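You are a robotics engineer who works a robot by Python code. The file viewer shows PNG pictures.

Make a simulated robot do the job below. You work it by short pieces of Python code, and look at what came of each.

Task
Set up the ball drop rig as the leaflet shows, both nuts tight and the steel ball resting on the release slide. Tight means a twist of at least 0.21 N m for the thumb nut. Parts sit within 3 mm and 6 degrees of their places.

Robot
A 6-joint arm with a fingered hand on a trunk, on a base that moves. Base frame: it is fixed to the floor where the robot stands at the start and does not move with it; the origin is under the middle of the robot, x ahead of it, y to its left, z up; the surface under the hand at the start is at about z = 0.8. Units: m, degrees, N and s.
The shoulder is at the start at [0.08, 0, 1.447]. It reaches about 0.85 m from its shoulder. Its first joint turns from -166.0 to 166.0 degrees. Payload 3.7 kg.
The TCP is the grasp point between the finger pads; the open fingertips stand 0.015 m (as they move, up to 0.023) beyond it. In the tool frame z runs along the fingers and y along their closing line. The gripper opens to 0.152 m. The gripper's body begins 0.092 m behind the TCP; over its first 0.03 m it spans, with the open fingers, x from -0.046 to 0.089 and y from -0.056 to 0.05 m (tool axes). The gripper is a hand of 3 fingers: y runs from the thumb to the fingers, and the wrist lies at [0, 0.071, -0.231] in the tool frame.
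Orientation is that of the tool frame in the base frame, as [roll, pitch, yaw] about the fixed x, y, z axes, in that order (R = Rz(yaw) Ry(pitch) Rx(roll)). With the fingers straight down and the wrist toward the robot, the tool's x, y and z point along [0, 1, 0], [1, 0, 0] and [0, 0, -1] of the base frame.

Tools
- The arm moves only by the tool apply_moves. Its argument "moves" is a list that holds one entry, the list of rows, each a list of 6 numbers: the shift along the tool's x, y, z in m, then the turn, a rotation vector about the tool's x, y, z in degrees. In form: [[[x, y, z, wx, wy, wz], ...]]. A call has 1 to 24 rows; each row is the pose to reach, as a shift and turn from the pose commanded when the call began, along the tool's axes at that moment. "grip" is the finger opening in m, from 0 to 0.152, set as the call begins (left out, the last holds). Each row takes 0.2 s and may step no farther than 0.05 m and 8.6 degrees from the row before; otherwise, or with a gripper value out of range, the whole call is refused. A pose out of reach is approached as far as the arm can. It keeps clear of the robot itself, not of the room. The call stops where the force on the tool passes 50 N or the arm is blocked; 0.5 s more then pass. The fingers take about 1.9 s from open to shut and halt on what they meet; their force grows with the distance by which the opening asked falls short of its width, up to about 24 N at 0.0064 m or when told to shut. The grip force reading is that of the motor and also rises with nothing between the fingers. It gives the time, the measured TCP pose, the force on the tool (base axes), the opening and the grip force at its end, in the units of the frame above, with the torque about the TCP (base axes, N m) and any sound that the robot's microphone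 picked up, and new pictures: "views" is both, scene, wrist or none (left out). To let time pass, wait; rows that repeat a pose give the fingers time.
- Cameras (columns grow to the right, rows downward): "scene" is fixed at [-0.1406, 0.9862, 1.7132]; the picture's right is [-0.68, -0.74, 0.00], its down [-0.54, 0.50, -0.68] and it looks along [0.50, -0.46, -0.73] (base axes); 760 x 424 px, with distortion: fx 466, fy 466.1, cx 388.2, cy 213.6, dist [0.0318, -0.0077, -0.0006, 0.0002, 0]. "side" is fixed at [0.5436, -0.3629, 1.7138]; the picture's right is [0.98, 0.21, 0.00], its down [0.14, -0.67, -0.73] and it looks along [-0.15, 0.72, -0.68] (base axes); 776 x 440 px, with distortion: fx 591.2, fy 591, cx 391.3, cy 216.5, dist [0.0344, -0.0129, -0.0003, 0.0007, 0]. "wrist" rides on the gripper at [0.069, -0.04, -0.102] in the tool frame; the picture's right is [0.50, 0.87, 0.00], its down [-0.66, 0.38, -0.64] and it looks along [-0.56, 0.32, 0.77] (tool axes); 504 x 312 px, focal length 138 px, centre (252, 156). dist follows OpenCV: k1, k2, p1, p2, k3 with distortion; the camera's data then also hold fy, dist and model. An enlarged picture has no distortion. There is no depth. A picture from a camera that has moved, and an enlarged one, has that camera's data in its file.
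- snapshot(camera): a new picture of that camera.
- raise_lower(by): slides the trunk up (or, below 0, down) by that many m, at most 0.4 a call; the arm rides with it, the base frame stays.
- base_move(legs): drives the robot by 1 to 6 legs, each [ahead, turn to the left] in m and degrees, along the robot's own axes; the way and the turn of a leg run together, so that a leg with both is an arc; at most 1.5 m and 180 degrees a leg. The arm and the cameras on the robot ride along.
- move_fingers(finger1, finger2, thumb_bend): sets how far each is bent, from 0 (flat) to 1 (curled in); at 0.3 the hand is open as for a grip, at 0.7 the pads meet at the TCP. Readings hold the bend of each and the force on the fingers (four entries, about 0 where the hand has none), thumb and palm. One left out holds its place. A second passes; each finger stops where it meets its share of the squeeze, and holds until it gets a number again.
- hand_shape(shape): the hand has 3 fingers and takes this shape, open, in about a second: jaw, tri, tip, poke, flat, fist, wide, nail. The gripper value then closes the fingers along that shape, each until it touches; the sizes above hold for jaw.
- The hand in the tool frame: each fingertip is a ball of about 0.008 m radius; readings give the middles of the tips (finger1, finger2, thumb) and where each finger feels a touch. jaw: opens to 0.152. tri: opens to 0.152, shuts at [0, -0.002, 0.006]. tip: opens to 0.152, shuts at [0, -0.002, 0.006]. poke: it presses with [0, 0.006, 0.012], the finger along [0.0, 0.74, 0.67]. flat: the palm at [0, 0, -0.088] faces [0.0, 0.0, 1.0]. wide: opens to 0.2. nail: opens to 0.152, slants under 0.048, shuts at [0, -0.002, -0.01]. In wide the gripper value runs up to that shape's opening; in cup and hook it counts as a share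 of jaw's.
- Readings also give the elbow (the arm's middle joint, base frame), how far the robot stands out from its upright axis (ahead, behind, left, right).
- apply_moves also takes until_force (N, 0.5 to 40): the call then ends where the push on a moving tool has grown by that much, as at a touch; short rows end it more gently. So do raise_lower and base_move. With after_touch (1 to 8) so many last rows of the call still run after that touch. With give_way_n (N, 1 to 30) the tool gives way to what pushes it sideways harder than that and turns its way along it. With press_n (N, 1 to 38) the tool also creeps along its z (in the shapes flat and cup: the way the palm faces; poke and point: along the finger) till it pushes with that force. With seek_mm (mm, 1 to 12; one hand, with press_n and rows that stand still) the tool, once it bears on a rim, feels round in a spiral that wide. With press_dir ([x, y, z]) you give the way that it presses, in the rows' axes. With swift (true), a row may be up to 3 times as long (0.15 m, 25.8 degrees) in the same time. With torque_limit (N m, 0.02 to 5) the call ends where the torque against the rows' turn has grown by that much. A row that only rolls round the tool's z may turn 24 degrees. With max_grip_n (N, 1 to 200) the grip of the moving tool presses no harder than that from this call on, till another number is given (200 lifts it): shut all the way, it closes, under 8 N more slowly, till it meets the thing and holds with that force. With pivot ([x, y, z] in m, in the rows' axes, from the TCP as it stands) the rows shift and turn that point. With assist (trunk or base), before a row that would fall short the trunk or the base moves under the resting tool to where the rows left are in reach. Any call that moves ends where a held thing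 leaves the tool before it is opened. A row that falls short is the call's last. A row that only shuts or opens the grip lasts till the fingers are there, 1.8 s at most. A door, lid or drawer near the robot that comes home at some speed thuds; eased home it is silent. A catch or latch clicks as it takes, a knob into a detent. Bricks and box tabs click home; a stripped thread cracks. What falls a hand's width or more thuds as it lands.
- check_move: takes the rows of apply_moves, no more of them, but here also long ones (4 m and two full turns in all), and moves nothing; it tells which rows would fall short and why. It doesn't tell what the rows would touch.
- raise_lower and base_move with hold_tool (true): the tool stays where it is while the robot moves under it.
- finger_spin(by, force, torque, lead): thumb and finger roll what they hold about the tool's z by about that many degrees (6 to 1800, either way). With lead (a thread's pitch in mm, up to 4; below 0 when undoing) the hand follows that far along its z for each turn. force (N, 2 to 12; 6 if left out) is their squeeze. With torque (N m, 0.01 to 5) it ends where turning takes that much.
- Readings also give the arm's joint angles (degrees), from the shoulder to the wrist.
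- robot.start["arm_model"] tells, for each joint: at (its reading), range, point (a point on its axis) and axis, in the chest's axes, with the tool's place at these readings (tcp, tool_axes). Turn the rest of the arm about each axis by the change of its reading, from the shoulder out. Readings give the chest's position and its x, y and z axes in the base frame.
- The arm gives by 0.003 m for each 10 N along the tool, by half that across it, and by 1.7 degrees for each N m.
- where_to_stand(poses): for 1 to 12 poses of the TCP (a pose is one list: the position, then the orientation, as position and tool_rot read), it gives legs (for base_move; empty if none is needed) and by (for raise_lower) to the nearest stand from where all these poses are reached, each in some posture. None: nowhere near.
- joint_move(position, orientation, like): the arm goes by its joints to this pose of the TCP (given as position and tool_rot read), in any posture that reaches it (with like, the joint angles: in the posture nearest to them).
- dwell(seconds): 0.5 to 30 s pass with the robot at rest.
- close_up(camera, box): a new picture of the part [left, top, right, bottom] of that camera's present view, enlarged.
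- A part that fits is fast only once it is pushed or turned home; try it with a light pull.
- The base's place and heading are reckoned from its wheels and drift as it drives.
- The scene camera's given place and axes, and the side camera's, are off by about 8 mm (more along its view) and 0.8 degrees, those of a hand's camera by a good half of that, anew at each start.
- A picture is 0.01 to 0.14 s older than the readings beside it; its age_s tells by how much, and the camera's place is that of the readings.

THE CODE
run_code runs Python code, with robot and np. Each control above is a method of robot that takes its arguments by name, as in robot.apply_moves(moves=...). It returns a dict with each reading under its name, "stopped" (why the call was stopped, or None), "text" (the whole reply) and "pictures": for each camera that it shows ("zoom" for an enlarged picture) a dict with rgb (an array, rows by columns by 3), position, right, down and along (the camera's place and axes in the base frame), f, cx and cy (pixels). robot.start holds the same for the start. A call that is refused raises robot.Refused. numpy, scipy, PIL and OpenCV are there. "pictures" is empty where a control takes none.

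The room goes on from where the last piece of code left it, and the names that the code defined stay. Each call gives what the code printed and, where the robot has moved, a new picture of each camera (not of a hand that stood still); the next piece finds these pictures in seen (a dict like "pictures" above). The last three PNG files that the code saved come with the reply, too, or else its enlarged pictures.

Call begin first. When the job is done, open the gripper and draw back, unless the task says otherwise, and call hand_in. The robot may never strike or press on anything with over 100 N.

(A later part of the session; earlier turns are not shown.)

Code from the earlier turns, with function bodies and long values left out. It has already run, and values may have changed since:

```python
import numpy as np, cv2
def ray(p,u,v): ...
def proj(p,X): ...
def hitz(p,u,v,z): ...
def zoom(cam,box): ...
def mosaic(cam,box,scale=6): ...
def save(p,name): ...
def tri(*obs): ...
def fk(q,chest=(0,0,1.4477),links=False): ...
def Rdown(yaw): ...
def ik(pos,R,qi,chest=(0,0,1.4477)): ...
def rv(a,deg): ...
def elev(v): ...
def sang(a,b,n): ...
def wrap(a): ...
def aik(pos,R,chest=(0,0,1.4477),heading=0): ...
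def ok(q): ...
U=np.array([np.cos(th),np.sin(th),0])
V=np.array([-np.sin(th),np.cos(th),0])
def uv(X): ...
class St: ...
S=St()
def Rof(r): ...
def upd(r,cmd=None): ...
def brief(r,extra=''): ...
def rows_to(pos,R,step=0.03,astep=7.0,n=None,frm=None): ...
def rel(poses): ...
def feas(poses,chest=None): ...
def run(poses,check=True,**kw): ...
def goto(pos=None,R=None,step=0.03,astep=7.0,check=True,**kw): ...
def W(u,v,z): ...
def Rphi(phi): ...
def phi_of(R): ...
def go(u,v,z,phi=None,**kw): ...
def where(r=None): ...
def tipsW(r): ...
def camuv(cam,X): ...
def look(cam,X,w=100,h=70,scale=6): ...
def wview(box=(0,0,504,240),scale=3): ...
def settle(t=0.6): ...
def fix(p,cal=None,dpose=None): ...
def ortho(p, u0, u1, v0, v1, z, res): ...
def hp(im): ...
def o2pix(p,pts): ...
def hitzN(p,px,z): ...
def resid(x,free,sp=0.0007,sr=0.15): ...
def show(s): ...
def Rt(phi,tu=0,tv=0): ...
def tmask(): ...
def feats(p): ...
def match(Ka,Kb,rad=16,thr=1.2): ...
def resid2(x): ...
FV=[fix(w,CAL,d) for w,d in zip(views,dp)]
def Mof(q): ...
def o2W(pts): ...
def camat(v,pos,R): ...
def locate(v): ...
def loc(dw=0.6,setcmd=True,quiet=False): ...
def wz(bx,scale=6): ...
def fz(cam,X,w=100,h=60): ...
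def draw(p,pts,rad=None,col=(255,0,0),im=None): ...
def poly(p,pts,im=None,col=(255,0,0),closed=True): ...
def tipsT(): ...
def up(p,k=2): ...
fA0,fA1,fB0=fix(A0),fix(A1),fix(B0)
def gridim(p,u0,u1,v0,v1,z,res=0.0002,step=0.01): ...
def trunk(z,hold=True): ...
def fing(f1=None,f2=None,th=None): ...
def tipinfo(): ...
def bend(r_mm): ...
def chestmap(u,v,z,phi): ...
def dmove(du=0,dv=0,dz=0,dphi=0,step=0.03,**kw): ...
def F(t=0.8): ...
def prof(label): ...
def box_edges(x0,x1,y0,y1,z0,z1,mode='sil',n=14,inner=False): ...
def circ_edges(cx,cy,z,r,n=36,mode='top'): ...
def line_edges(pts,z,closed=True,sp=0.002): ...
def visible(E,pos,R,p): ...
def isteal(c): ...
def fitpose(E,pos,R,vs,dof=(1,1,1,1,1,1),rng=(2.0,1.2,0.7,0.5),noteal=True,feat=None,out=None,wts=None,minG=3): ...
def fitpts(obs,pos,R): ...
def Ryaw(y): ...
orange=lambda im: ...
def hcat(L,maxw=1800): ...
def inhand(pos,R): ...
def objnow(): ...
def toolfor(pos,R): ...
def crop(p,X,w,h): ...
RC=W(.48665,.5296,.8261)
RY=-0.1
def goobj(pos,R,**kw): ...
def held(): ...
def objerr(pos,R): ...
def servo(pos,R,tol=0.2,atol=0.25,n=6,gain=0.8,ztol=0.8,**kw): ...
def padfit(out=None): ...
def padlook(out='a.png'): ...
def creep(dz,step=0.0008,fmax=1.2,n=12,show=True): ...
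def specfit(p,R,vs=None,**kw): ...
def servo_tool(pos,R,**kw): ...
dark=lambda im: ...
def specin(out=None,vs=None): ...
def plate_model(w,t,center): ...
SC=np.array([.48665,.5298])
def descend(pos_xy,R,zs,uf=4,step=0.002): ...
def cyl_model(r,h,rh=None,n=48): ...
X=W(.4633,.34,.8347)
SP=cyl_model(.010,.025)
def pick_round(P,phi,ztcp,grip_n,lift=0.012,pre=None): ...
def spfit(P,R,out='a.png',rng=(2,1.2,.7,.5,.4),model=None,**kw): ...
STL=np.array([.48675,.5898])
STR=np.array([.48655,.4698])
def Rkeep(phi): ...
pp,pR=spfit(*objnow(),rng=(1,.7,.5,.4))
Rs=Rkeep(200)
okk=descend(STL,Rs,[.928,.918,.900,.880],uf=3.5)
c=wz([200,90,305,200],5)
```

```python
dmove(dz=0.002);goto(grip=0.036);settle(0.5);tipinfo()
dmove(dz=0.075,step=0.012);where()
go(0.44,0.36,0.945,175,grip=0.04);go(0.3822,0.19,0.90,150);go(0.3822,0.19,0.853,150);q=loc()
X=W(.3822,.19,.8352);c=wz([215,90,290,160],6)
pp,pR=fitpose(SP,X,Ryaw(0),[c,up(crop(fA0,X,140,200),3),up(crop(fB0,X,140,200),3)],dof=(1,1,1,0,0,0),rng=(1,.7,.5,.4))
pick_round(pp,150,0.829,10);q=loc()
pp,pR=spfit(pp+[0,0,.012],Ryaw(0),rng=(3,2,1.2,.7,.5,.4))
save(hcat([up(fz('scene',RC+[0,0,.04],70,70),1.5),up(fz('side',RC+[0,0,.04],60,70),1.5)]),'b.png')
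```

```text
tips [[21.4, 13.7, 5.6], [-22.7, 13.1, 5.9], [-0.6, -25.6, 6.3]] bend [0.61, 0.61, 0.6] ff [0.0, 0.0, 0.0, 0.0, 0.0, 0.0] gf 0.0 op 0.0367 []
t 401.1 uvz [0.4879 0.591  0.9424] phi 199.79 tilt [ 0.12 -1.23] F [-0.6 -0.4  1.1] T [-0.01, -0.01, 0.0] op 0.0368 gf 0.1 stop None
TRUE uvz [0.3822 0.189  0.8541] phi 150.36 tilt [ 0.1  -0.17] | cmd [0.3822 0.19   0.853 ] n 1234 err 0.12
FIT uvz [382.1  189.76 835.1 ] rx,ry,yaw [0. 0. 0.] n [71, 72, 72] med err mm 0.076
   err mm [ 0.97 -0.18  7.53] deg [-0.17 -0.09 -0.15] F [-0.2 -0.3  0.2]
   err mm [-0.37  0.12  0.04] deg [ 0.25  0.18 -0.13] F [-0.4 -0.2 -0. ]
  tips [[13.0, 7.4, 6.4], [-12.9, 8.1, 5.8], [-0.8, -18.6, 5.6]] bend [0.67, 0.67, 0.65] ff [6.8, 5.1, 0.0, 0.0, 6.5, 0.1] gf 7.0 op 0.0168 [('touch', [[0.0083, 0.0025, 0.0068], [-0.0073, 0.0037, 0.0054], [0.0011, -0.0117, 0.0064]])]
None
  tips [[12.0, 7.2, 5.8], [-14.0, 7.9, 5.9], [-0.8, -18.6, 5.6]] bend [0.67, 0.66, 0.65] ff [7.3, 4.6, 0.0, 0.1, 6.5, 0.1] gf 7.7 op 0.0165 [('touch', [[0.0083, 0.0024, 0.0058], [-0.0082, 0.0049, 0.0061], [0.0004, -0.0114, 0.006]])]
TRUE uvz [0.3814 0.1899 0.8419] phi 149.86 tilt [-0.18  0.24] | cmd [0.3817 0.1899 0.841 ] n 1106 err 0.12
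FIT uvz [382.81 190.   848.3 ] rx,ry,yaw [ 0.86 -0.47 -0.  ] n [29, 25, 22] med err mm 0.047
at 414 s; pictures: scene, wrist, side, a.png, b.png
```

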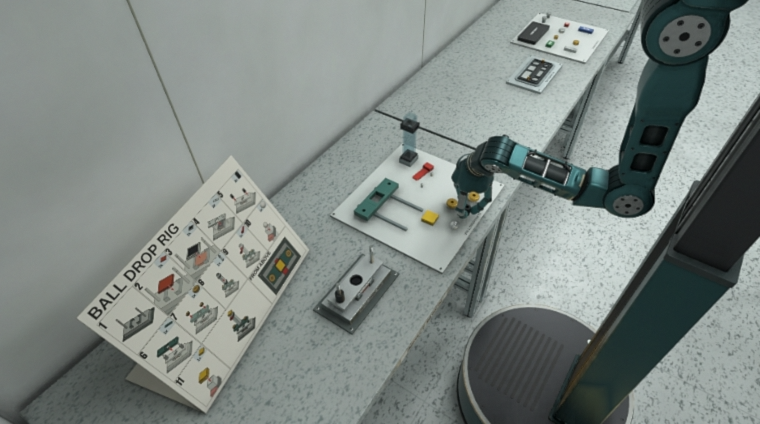

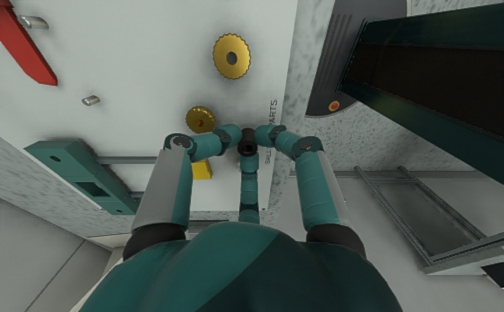

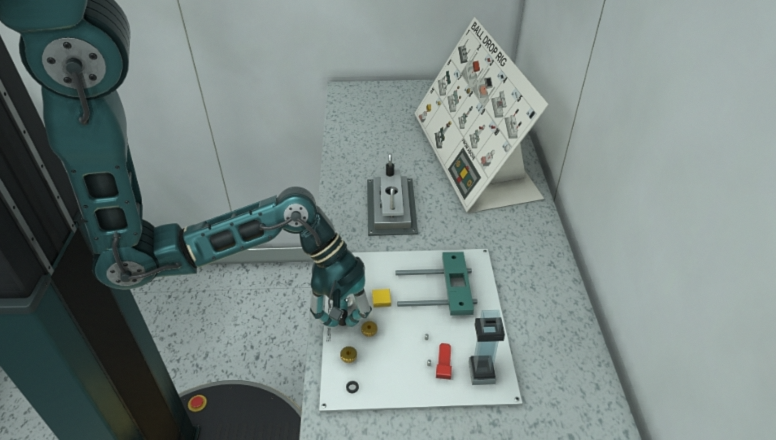

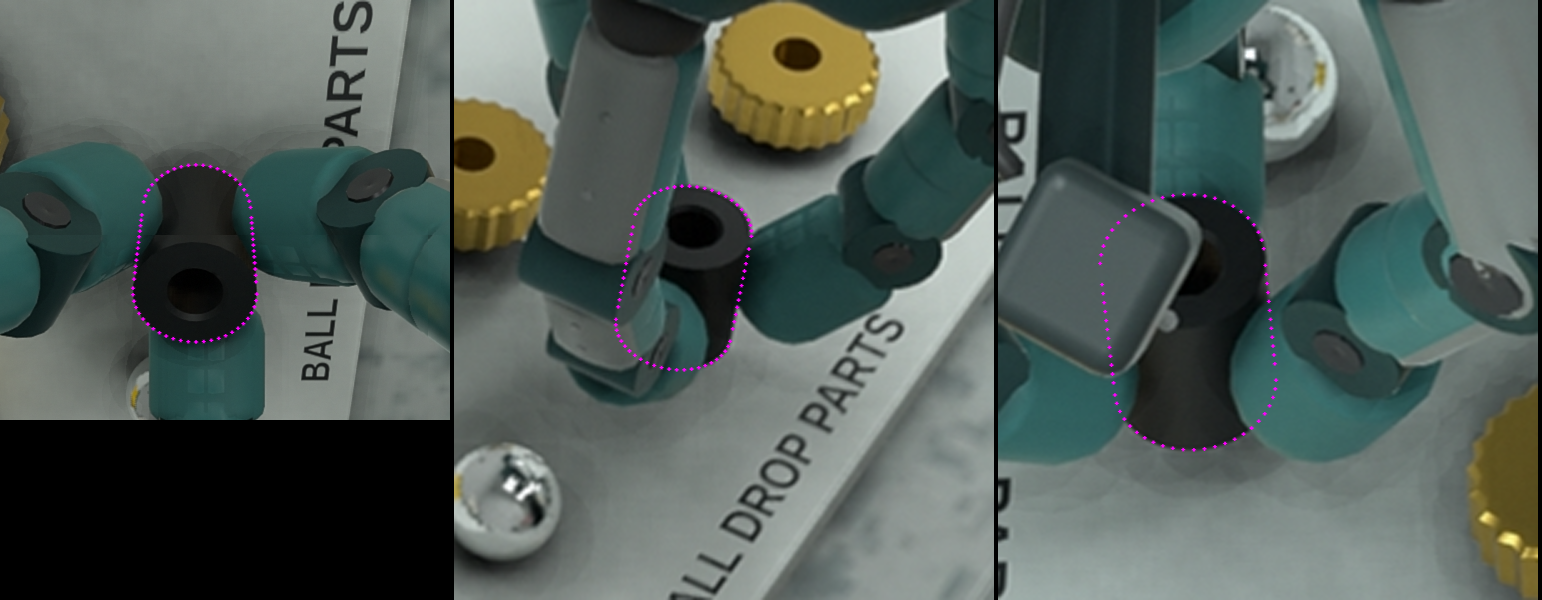

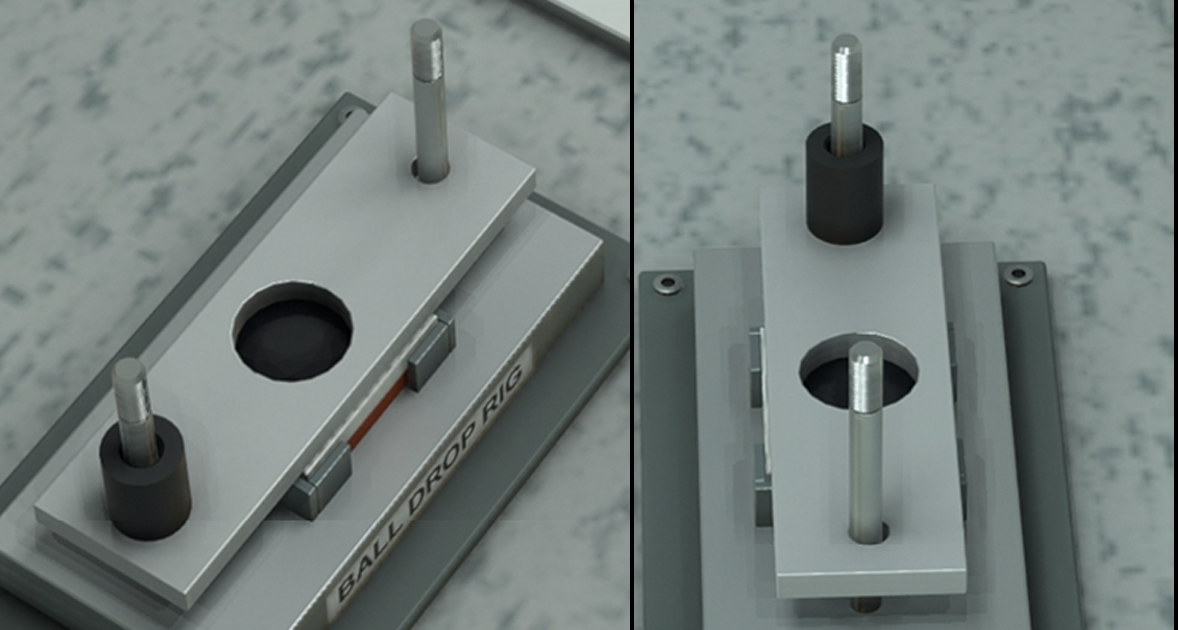

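```python
inhand(pp,pR)
goobj(W(.40,.21,.90),Rkeep(155),step=0.02);goobj(W(.45,.36,.955),Rkeep(175),step=0.02);goobj(W(*STR,.955),Rkeep(180),step=0.02);goobj(W(*STR,.943),Rkeep(180));q=loc();tipinfo()
pp,pR=spfit(*objnow(),rng=(1,.7,.5,.4));print(uv(objnow()[0])*1000)
if np.linalg.norm(pp-objnow()[0])<0.001:
    inhand(pp,pR);Rs=Rkeep(180)
    servo(W(*STR,.9355),Rs,tol=0.4,atol=0.6,ztol=1,n=8)
    okk=descend(STR,Rs,[.928,.918,.900,.8775],uf=3.5)
    if okk:
        creep(0.002,step=0.0007,fmax=0.9);loc(0,setcmd=False);print(uv(objnow()[0]))
c=wz([200,90,305,200],5);save(c,'b.png')
```

```text
TRUE uvz [0.4859 0.4694 0.9351] phi 179.89 tilt [-0.39 -1.11] | cmd [0.4854 0.4689 0.9366] n 2723 err 0.14
  tips [[13.3, 7.1, 5.5], [-13.5, 7.4, 6.5], [-0.8, -18.6, 5.6]] bend [0.67, 0.66, 0.65] ff [6.8, 5.2, 0.0, 0.0, 6.8, 0.0] gf 6.6 op 0.0167 [('touch', [[0.0082, 0.0032, 0.0066], [-0.0089, 0.005, 0.0063], [0.0007, -0.0116, 0.0066]])]
FIT uvz [487.15 470.36 941.35] rx,ry,yaw [-0.58  0.91 30.04] n [26, 14, 26] med err mm 0.038
[487.08   470.2897 941.5155]
   err mm [0.53 0.52 5.89] deg [-0.96  0.49 -0.11] F [ 0.3 -0.4 -0.1]
   err mm [ 0.6  -0.21  0.94] deg [ 0.34 -0.02  0.24] F [ 0.3 -0.3 -0.3]
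   err mm [ 0.12  0.7  -0.22] deg [-0.1  -0.28  0.24] F [0.2 0.2 0.1]
   err mm [-0.06 -0.44  0.62] deg [-0.1  -0.29 -0.26] F [-0.7 -0.1 -0.1]
   err mm [-0.35  0.13  0.08] deg [ 0.03  0.41 -0.25] F [-0.   0.  -0.3]
0.928 err [-0.13  0.71  0.3 ] [-0.11 -0.28  0.26] F [ 0.2 -0.1  0.1] T [-0.02, 0.02, 0.0] [6.6, 5.4, 0.0, 0.0, 7.0, 0.1] None
0.918 err [-0.52 -0.13 -0.27] [0.27 0.02 0.26] F [0.2 0.4 0.1] T [0.01, 0.0, 0.03] [6.5, 5.3, 0.0, 0.0, 6.9, 0.0] None
0.9 err [-0.38 -0.28 -0.28] [ 0.08  0.29 -0.05] F [0.1 0.4 0. ] T [0.0, 0.02, -0.01] [6.4, 5.4, 0.0, 0.0, 7.2, 0.0] None
0.8775 err [ 0.45 -0.28 -0.21] [-0.35  0.03 -0.04] F [ 0.1 -0.1 -0.2] T [-0.04, 0.03, -0.01] [6.6, 5.3, 0.1, 0.1, 7.3, 0.0] None
0.8703 [-0.  -0.2 -0.1] [6.7, 5.3, 0.0, 0.0, 7.2, 0.0]
0.8696 [ 0.2  0.  -0.2] [7.1, 5.3, 0.0, 0.0, 7.3, 0.0]
0.8689 [-0.1  0.   0.2] [6.7, 5.2, 0.1, 0.0, 7.3, 0.0]
TRUE uvz [0.4858 0.4687 0.8699] phi 179.96 tilt [ 0.07 -0.5 ] | cmd [0.4858 0.4686 0.8689] n 2161 err 0.17
[0.487  0.4696 0.8762]
at 440 s; pictures: scene, wrist, side, a.png, b.png
```

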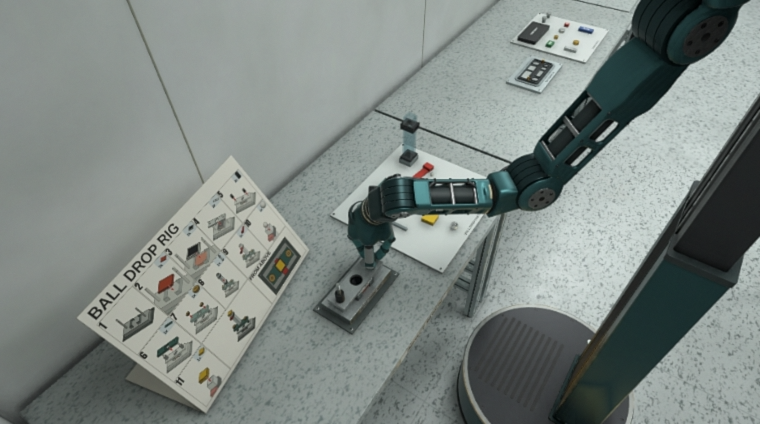

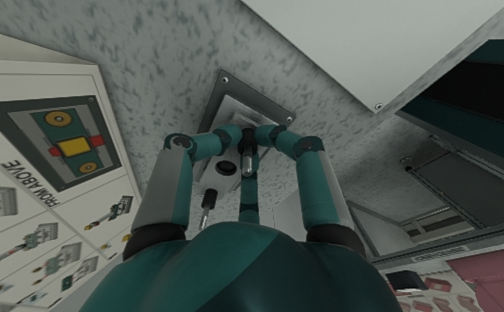

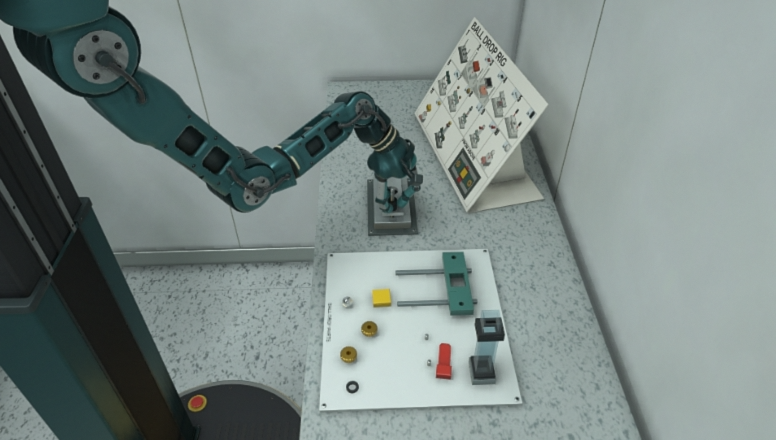

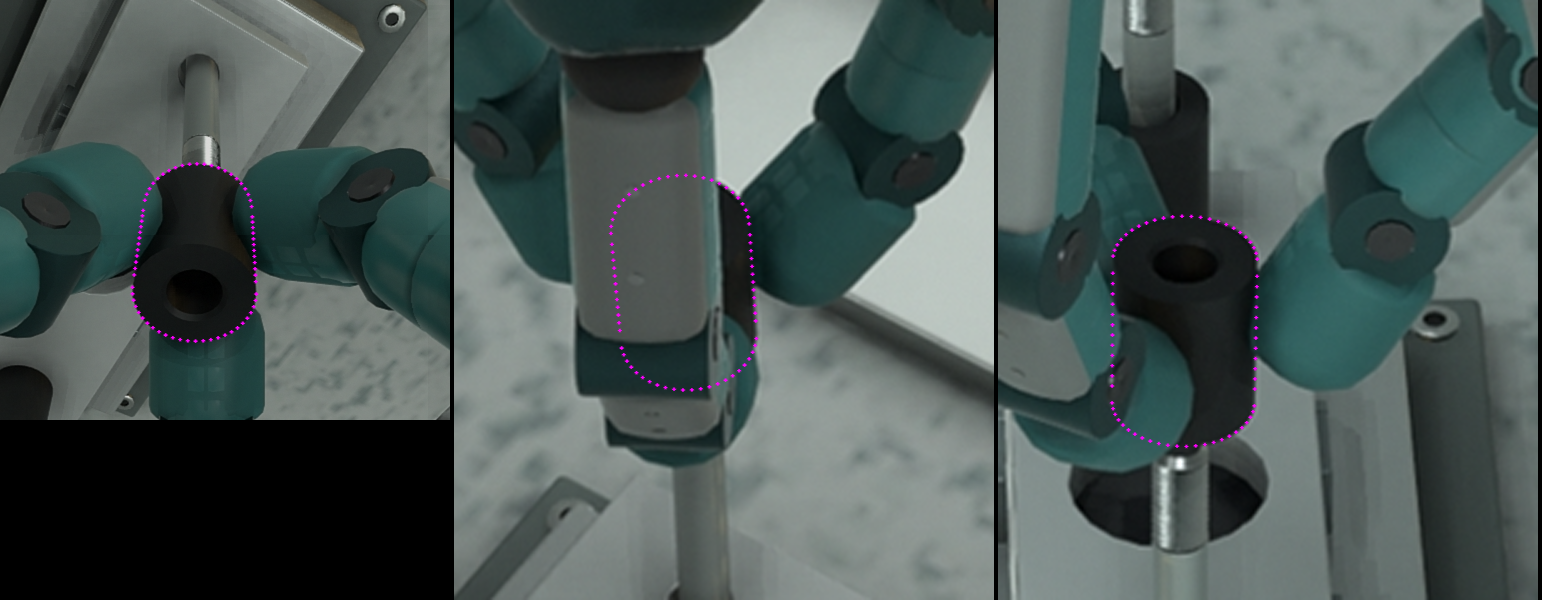

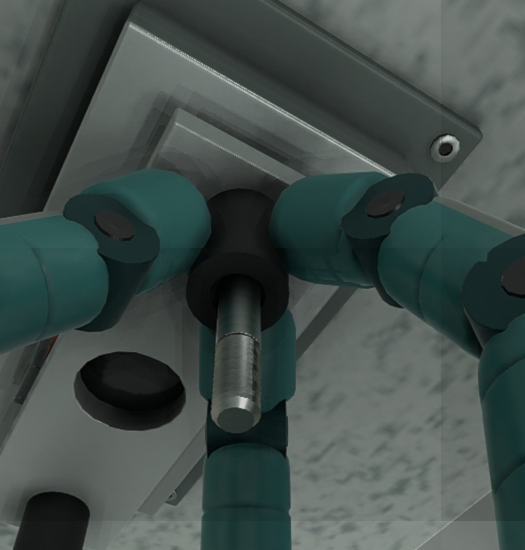

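```python
goto(grip=0.036);settle(0.5);dmove(dz=0.07,step=0.012);where()
go(0.53,0.37,0.94,180,max_grip_n=200);S.last=robot.hand_shape(shape='jaw');go(0.606,0.275,0.88,180,grip=0.1);fing(bend(64),bend(64),bend(37));go(0.606,0.275,0.86,180);q=loc()
c=wz([190,20,340,200],5)
save(gridim(c,0.57,0.645,0.19,0.36,0.8341,0.000125),'a.png')
```

```text
t 443.5 uvz [0.4847 0.4682 0.9395] phi 179.80 tilt [ 0.2 -0.5] F [ 0.3 -0.7  0.2] T [-0.03, -0.02, 0.0] op 0.0357 gf 0.1 stop None
  tips [[57.1, 32.3, 6.6], [-56.2, 33.6, 6.0], [-0.2, -37.4, 5.8]] bend [0.4, 0.4, 0.55] ff [0.1, 0.1, 0.0, 0.0, 0.0, 0.0] gf 0.0 op 0.0747 []
TRUE uvz [0.6058 0.2744 0.8603] phi 180.01 tilt [0.11 0.27] | cmd [0.606 0.275 0.86 ] n 2940 err 0.11
at 449 s; pictures: scene, wrist, side, a.png
```

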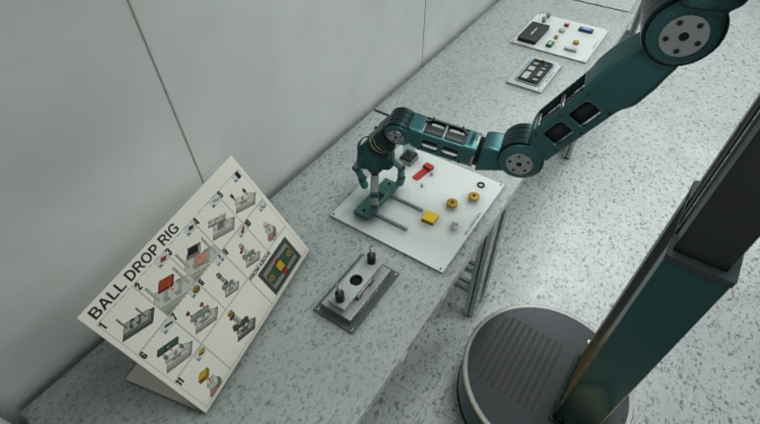

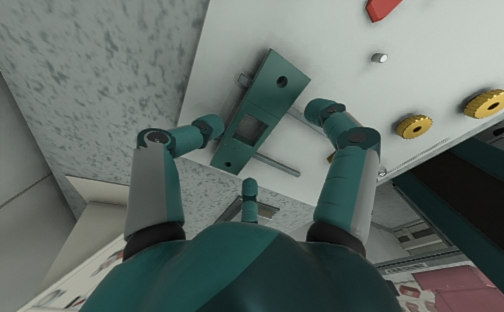

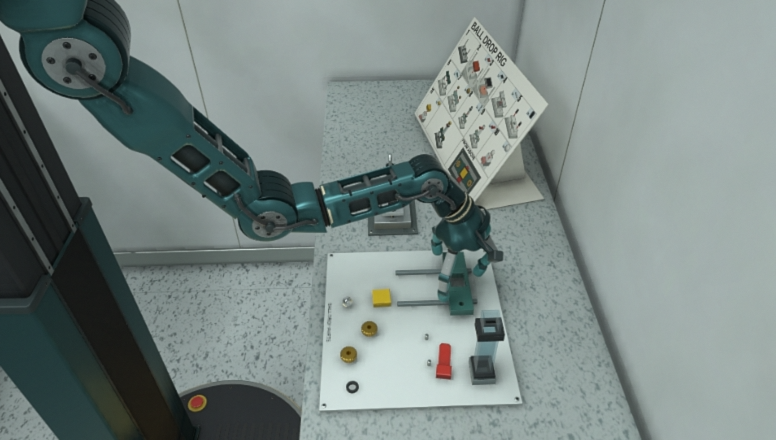

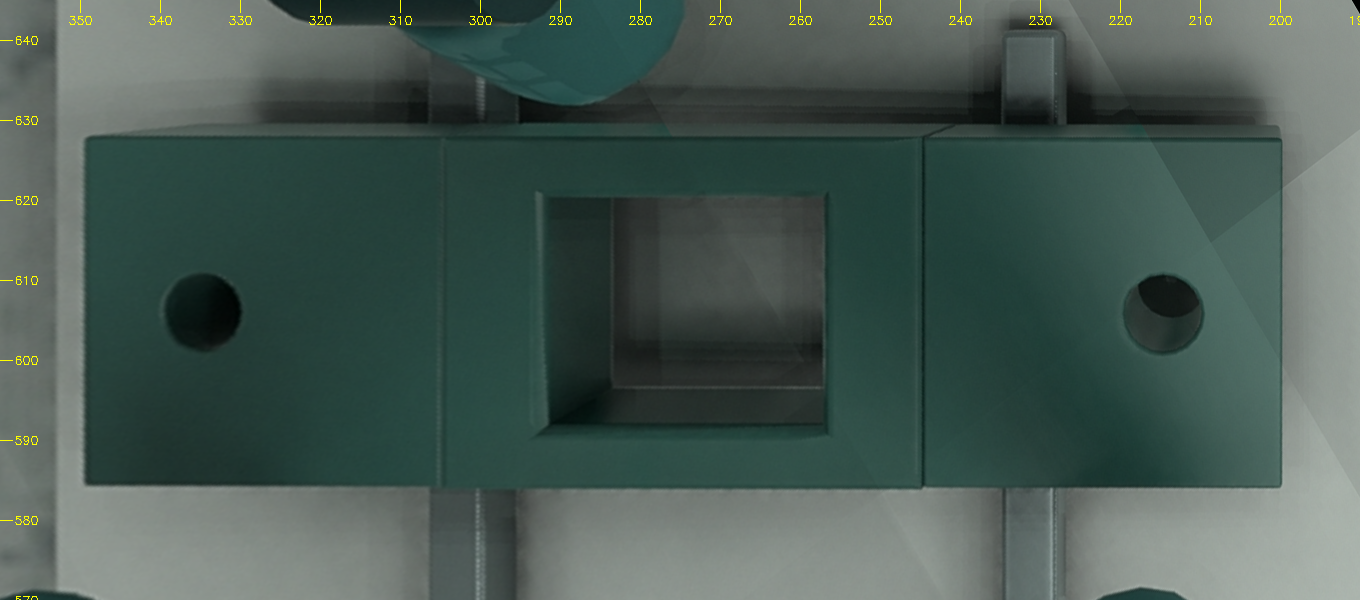

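```python
go(0.606,0.2747,0.84,180,step=0.01)
servo_tool(W(0.606,0.2747,0.831),Rphi(180),tol=0.7,atol=0.5,ztol=0.9,n=4)
fing(bend(55.5),bend(55.5),bend(28.5));settle(0.6);tipinfo()
fing(None,None,bend(24));settle(0.8);tipinfo()
r=dmove(dz=0.012,step=0.002);print(r['stopped']);settle(1);tipinfo();q=loc();where()
BR=np.vstack([box_edges(-.022,.022,-.075,.075,-.016,0),circ_edges(0,.06,0,.005,24),circ_edges(0,-.06,0,.005,24)])
X=W(.605,.2747,.8341)+[0,0,q['tcp'][2]-.832]
def brfit(P,R,out='a.png',rng=(1.5,1,.7,.5,.4)):
    c=wz([190,30,340,200],5);a=up(fz('scene',P,95,95),1.5);b=up(fz('side',P,60,90),1.5)
    return fitpose(BR,P,R,[c,a,b],rng=rng,out=out,noteal=False)
pp,pR=brfit(X,Ryaw(0),rng=(3,2,1.5,1,.7,.5,.4))
```

```text
err mm [0.  0.8 8.7] deg [-0.17 -0.3  -0.02] F [ 0.1 -0.   0. ]
   err mm [-0.52 -0.46  0.46] deg [-0.04  0.38 -0.03] F [ 0.1 -0.  -0.2]
  tips [[47.4, 26.1, 4.4], [-48.6, 27.8, 6.0], [0.2, -29.8, 6.9]] bend [0.46, 0.45, 0.59] ff [2.1, 1.8, 0.0, 0.0, 4.0, 0.1] gf 4.0 op 0.0588 [('touch', [[0.047, 0.0199, 0.0041], [-0.0487, 0.021, 0.0046], [0.0001, -0.0223, 0.0063]])]
  tips [[48.6, 28.4, 8.1], [-47.8, 27.8, 7.7], [0.0, -29.1, 7.3]] bend [0.45, 0.45, 0.6] ff [1.8, 2.1, 0.0, 0.0, 5.1, 0.0] gf 4.8 op 0.0598 [('touch', [[0.0483, 0.0205, 0.0076], [-0.0479, 0.0212, 0.0065], [-0.0003, -0.0233, 0.0069]])]
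  tips [[52.6, 30.5, 3.8], [-51.5, 29.0, 5.5], [0.3, -25.3, 6.3]] bend [0.42, 0.44, 0.61] ff [6.4, 5.7, 0.0, 0.0, 12.1, 0.0] gf 11.9 op 0.0623 [('touch', [[0.0527, 0.0248, 0.0042], [-0.0509, 0.0229, 0.0061], [0.0006, -0.0194, 0.0062]])]
  tips [[52.6, 30.5, 3.8], [-51.5, 29.0, 5.5], [0.2, -25.9, 6.8]] bend [0.42, 0.44, 0.61] ff [6.2, 5.8, 0.1, 0.0, 12.0, 0.0] gf 11.9 op 0.0623 [('touch', [[0.0535, 0.0251, 0.0044], [-0.0504, 0.0225, 0.0049], [-0.0008, -0.02, 0.0055]])]
None
  tips [[52.6, 30.5, 3.8], [-51.5, 29.0, 5.5], [0.2, -25.9, 6.8]] bend [0.42, 0.44, 0.61] ff [6.1, 5.6, 0.1, 0.1, 11.7, 0.0] gf 11.9 op 0.0623 [('touch', [[0.0523, 0.0247, 0.0044], [-0.0513, 0.0231, 0.0054], [0.0004, -0.0201, 0.0062]])]
TRUE uvz [0.6056 0.2753 0.8433] phi 179.98 tilt [-0.4  -0.04] | cmd [0.6055 0.2742 0.8435] n 2534 err 0.13
t 458.9 uvz [0.6044 0.2753 0.8432] phi 180.00 tilt [-0.3 -0. ] F [ 0.3  0.3 -2.1] T [0.01, -0.02, -0.01] op 0.0623 gf 11.6 stop None
FIT uvz [603.27 276.35 846.21] rx,ry,yaw [-0.51  0.95 -0.67] n [168, 155, 109] med err mm 0.155
at 459 s; pictures: scene, wrist, side, a.png
```

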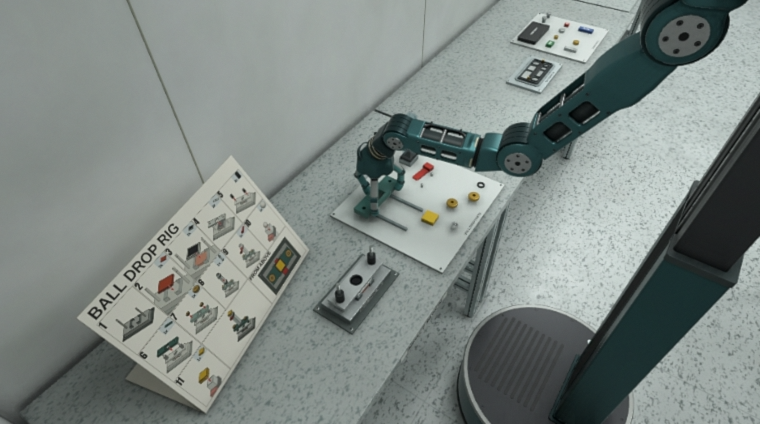

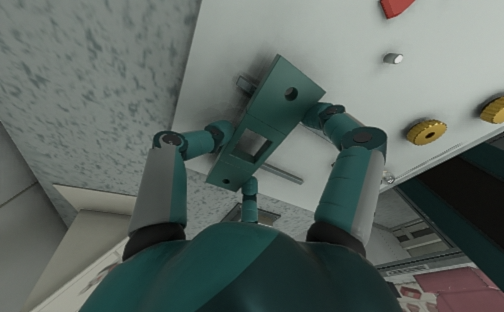

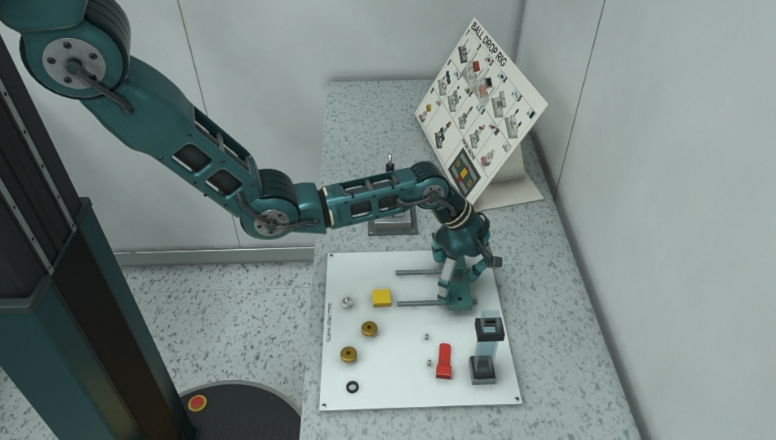

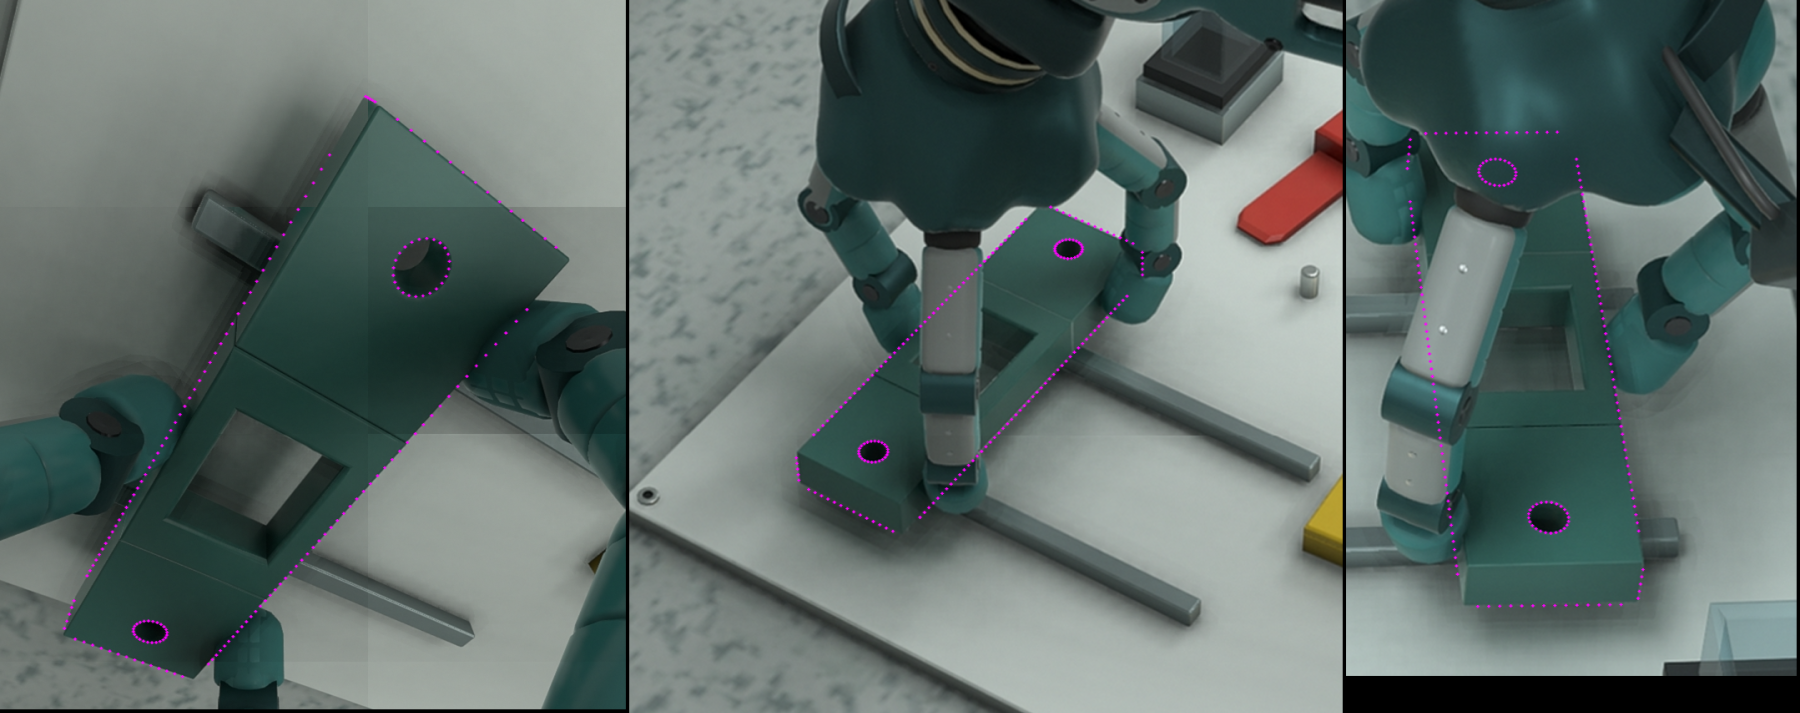

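```python
BR=np.vstack([line_edges([(-.022,-.075),(.022,-.075),(.022,.075),(-.022,.075)],0,sp=0.004),circ_edges(0,.06,0,.005,32),circ_edges(0,-.06,0,.005,32)])
pp,pR=brfit(pp,pR,out=None,rng=(1,.7,.5,.4));inhand(pp,pR)
goobj(W(.59,.29,.945),Ryaw(0),step=0.015);goobj(W(.50,.40,.945),Ryaw(0),step=0.02);goobj(W(*SC,.945),Ryaw(RY),step=0.02);tipinfo();q=loc()
pp,pR=brfit(*objnow(),out=None,rng=(1,.7,.5,.4));print(uv(objnow()[0])*1000);inhand(pp,pR)
servo(W(*SC,.927),Ryaw(RY),tol=0.4,atol=0.35,ztol=1,n=7)
pp,pR=brfit(*objnow(),rng=(1,.7,.5,.4))
```

```text
FIT uvz [603.19 276.31 846.24] rx,ry,yaw [-0.47  0.55 -0.67] n [146, 130, 90] med err mm 0.147
  tips [[53.3, 29.3, 4.8], [-51.5, 29.0, 5.5], [0.2, -25.9, 6.8]] bend [0.43, 0.43, 0.61] ff [5.9, 5.5, 0.0, 0.0, 11.5, 0.1] gf 11.8 op 0.062 [('touch', [[0.0531, 0.023, 0.0038], [-0.0502, 0.0235, 0.0044], [-0.001, -0.02, 0.0052]])]
TRUE uvz [0.4895 0.5277 0.9415] phi 180.45 tilt [0.08 0.59] | cmd [0.4891 0.5289 0.9421] n 1991 err 0.16
FIT uvz [487.06 528.63 944.39] rx,ry,yaw [-0.11 -0.19 -0.13] n [144, 113, 145] med err mm 0.128
[487.0398 528.5969 944.3548]
   err mm [ 0.32 -1.16 17.4 ] deg [-0.12 -0.2  -0.03] F [ 0.2 -0.1 -2.8]
   err mm [0.11 0.43 0.38] deg [-0.1  -0.19 -0.02] F [ 0.1  0.1 -2.4]
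   err mm [0.1  0.41 0.3 ] deg [-0.1  -0.19 -0.02] F [-0.   0.1 -2.2]
   err mm [-0.05 -0.68  0.41] deg [ 0.29  0.08 -0.04] F [-0.1  0.1 -2.2]
   err mm [-0.43  0.23 -0.64] deg [-0.17 -0.16 -0.02] F [ 0.2  0.2 -2.5]
   err mm [-0.23  0.57  0.35] deg [-0.16 -0.18 -0.03] F [ 0.1  0.  -2.5]
   err mm [ 0.14 -0.79  0.41] deg [ 0.23  0.13 -0.03] F [-0.3 -0.1 -2.7]
FIT uvz [486.79 529.06 927.35] rx,ry,yaw [ 0.24  0.27 -0.12] n [143, 110, 144] med err mm 0.143
at 473 s; pictures: scene, wrist, side, a.png
```

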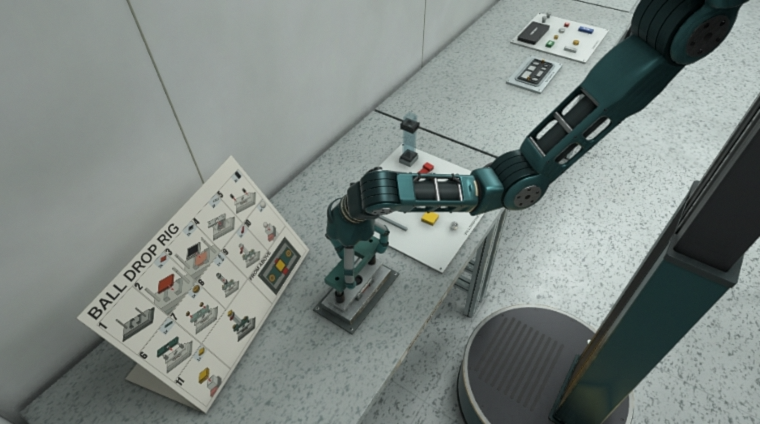

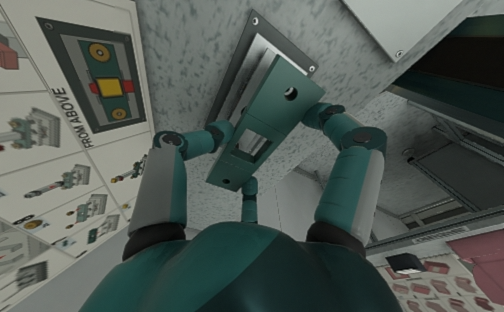

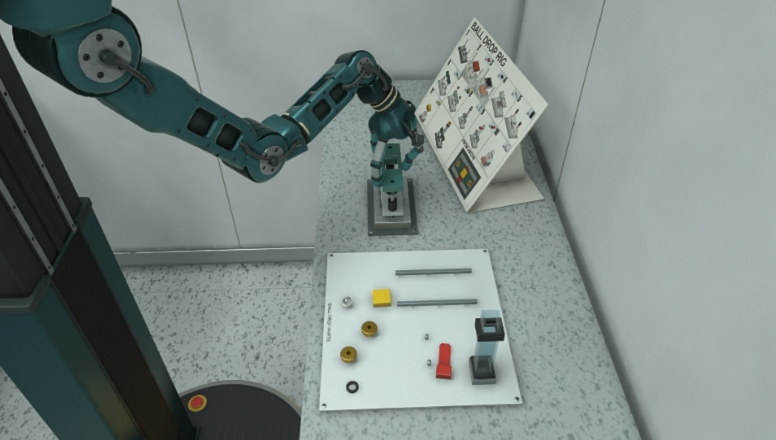

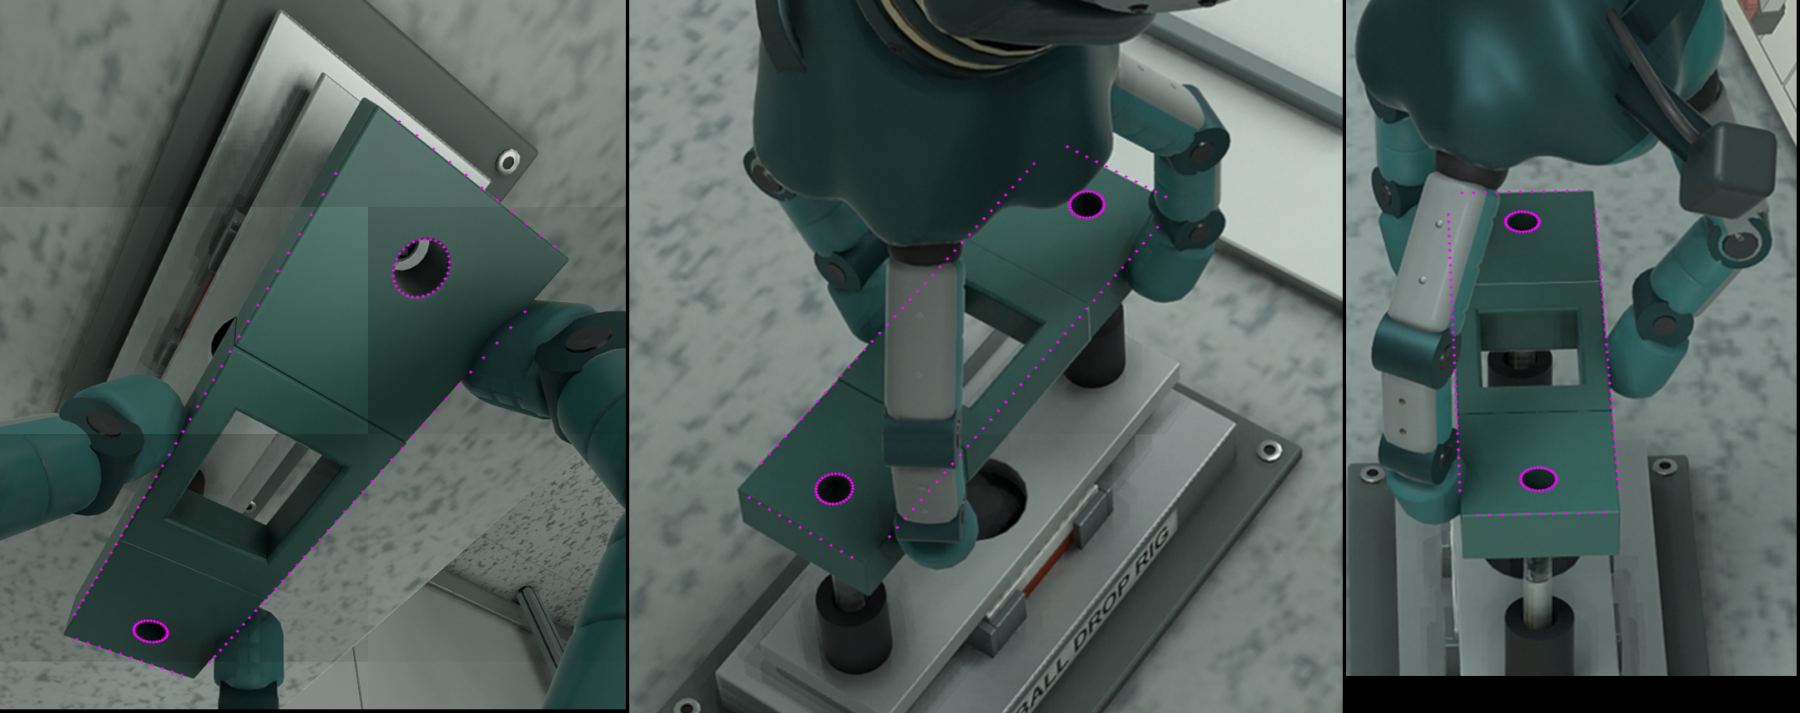

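```python
okk=descend(SC,Ryaw(RY),[.920,.908,.895],uf=4)
if okk:
    for k in range(8):
        dmove(dz=-0.0008);f=F(0.6);print(round(S.cmd[0][2],4),f.round(1))
        if f[2]>0.5: break
    loc(0,setcmd=False)
pp,pR=brfit(*objnow(),rng=(1,.7,.5,.4))
```

```text
0.92 err [ 0.83  0.3  -0.88] [ 0.23  0.11 -0.02] F [-0.   0.1 -2.3] T [-0.01, -0.01, 0.02] [6.0, 5.6, 0.0, 0.0, 11.3, 0.1] None
0.908 err [-0.14  0.61  0.28] [-0.2  -0.16 -0.02] F [ 0.2  0.2 -2. ] T [-0.02, -0.02, 0.01] [5.9, 5.5, 0.1, 0.0, 11.3, 0.1] None
0.895 err [-0.56 -0.92  0.35] [-0.22 -0.14 -0.02] F [ 0.2  0.2 -2.4] T [-0.04, 0.01, 0.01] [5.9, 5.5, 0.0, 0.1, 11.4, 0.1] None
0.8916 [ 0.3  0.  -2.1]
0.8908 [-0.   0.  -2.4]
0.89 [ 0.  -0.4 -2.3]
0.8892 [-0.1  0.1 -2.1]
0.8884 [ 0.  -0.2 -2. ]
0.8876 [-0.   0.6 -0.4]
0.8868 [-0.2  0.3  2.1]
TRUE uvz [0.4886 0.5279 0.8884] phi 180.46 tilt [0.02 0.54] | cmd [0.4885 0.5279 0.8868] n 2272 err 0.16
FIT uvz [486.23 528.98 891.87] rx,ry,yaw [-0.3  -0.17  0.02] n [118, 82, 118] med err mm 0.165
at 485 s; pictures: scene, wrist, side, a.png
```

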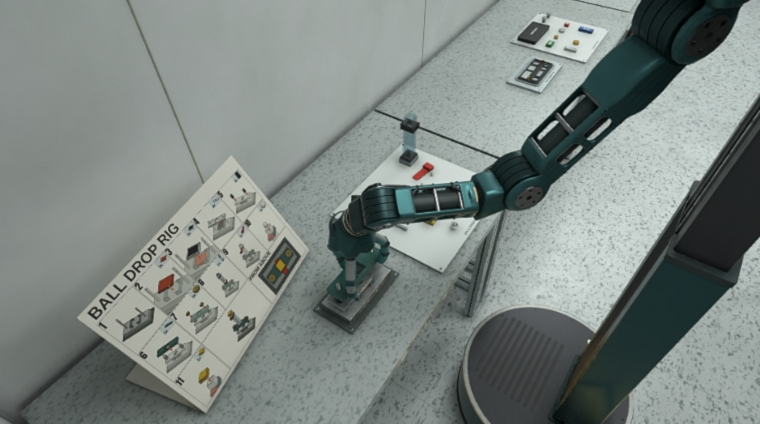

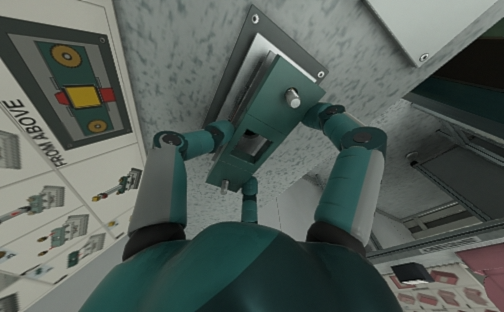

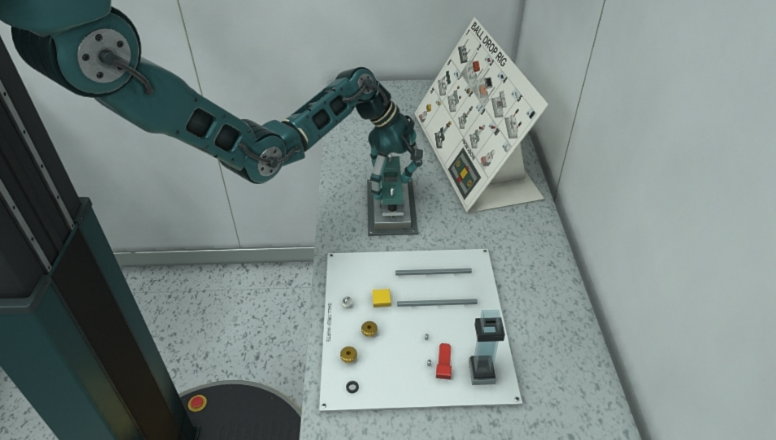

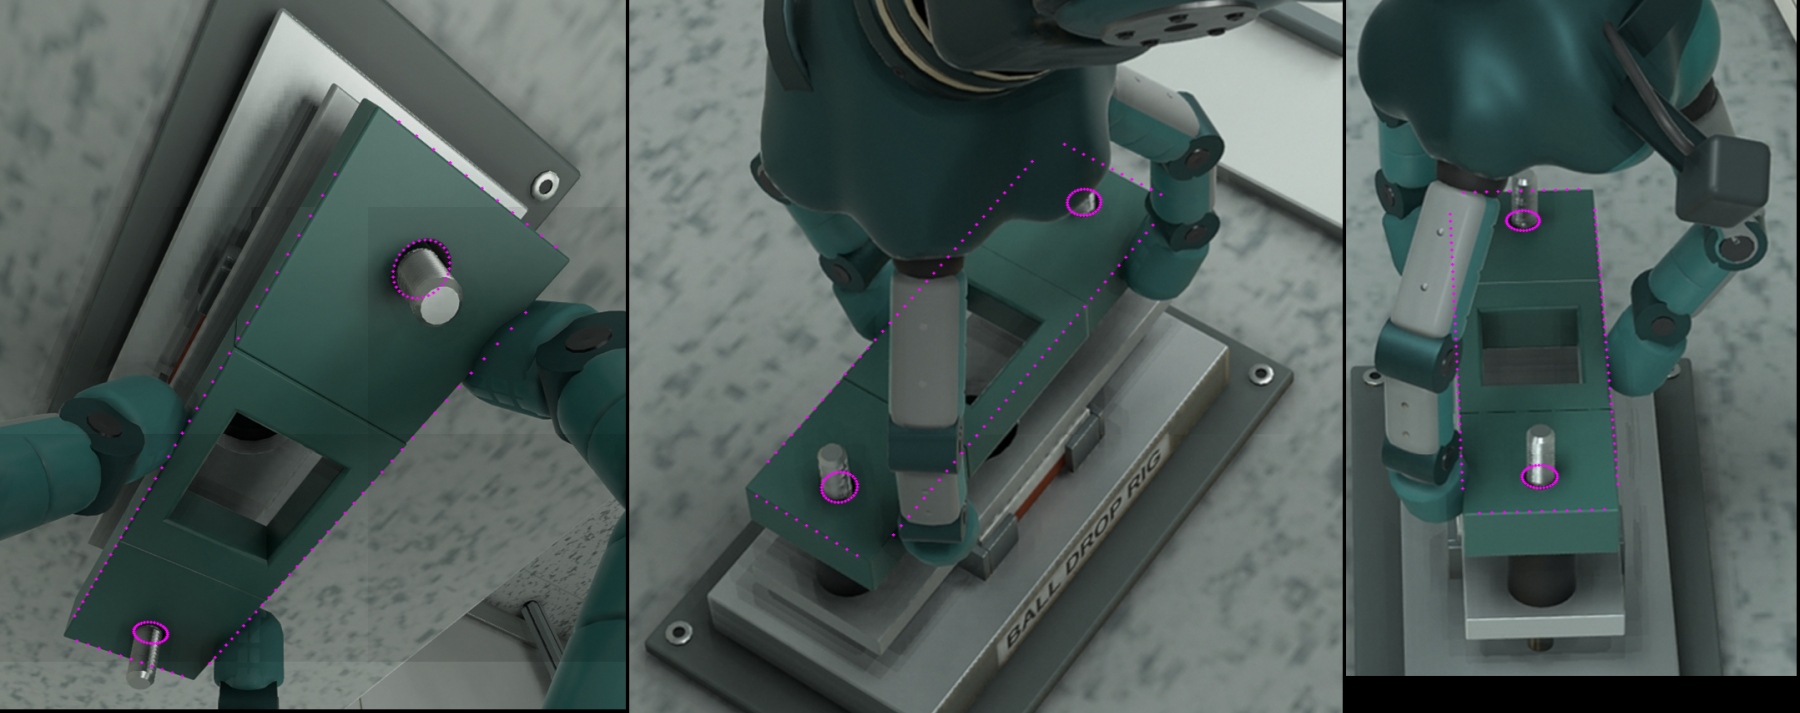

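```python
dmove(dz=0.0007);fing(bend(68),bend(68),bend(36));settle(0.5)
dmove(dz=0.012,step=0.003);q=loc();bp,bR=brfit(pp,pR,out=None,rng=(1,.7,.5,.4))
dmove(dz=0.045,step=0.015);go(0.46,0.36,0.945,175);S.last=robot.hand_shape(shape='tip');go(0.4315,0.1744,0.90,150,grip=0.05);go(0.4315,0.1744,0.846,150);q=loc()
X=W(.4315,.1744,.825);c=wz([215,95,290,165],6)
def sidecut(p,X,w=0.025,z0=0.805,z1=0.835,res=0.00008):
    d=X-p['position'];d[2]=0;d/=np.linalg.norm(d);e=np.array([d[1],-d[0],0])
    xs=np.arange(-w,w,res);zs=np.arange(z1,z0,-res);P=np.r_[X[:2],0]+xs[None,:,None]*e+zs[:,None,None]*np.array([0,0,1.])
    m=proj(p,P).astype(np.float32);return cv2.remap(p['rgb'],m[...,0],m[...,1],cv2.INTER_CUBIC)
save(hcat([gridim(c,0.412,0.452,0.155,0.195,0.825,0.00007,0.005),up(c,1.3),up(crop(FV[3],X,10,10),1) if False else up(crop(fA0,X,150,150),4)]),'a.png')
```

```text
tips [[61.6, 35.4, 6.4], [-60.3, 35.2, 5.8], [-0.5, -37.1, 6.4]] bend [0.38, 0.38, 0.55] ff [0.0, 0.0, 0.0, 0.0, 0.0, 0.0] gf 0.1 op 0.0792 []
TRUE uvz [0.4889 0.5277 0.8995] phi 180.46 tilt [0.05 0.5 ] | cmd [0.4885 0.5279 0.8995] n 2609 err 0.14
FIT uvz [486.48 528.91 891.71] rx,ry,yaw [-0.11  0.37  0.06] n [114, 111, 126] med err mm 0.159
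TRUE uvz [0.4316 0.1757 0.8455] phi 150.33 tilt [-0.39  0.25] | cmd [0.4315 0.1744 0.846 ] n 1594 err 0.11
at 496 s; pictures: scene, wrist, side, a.png
```

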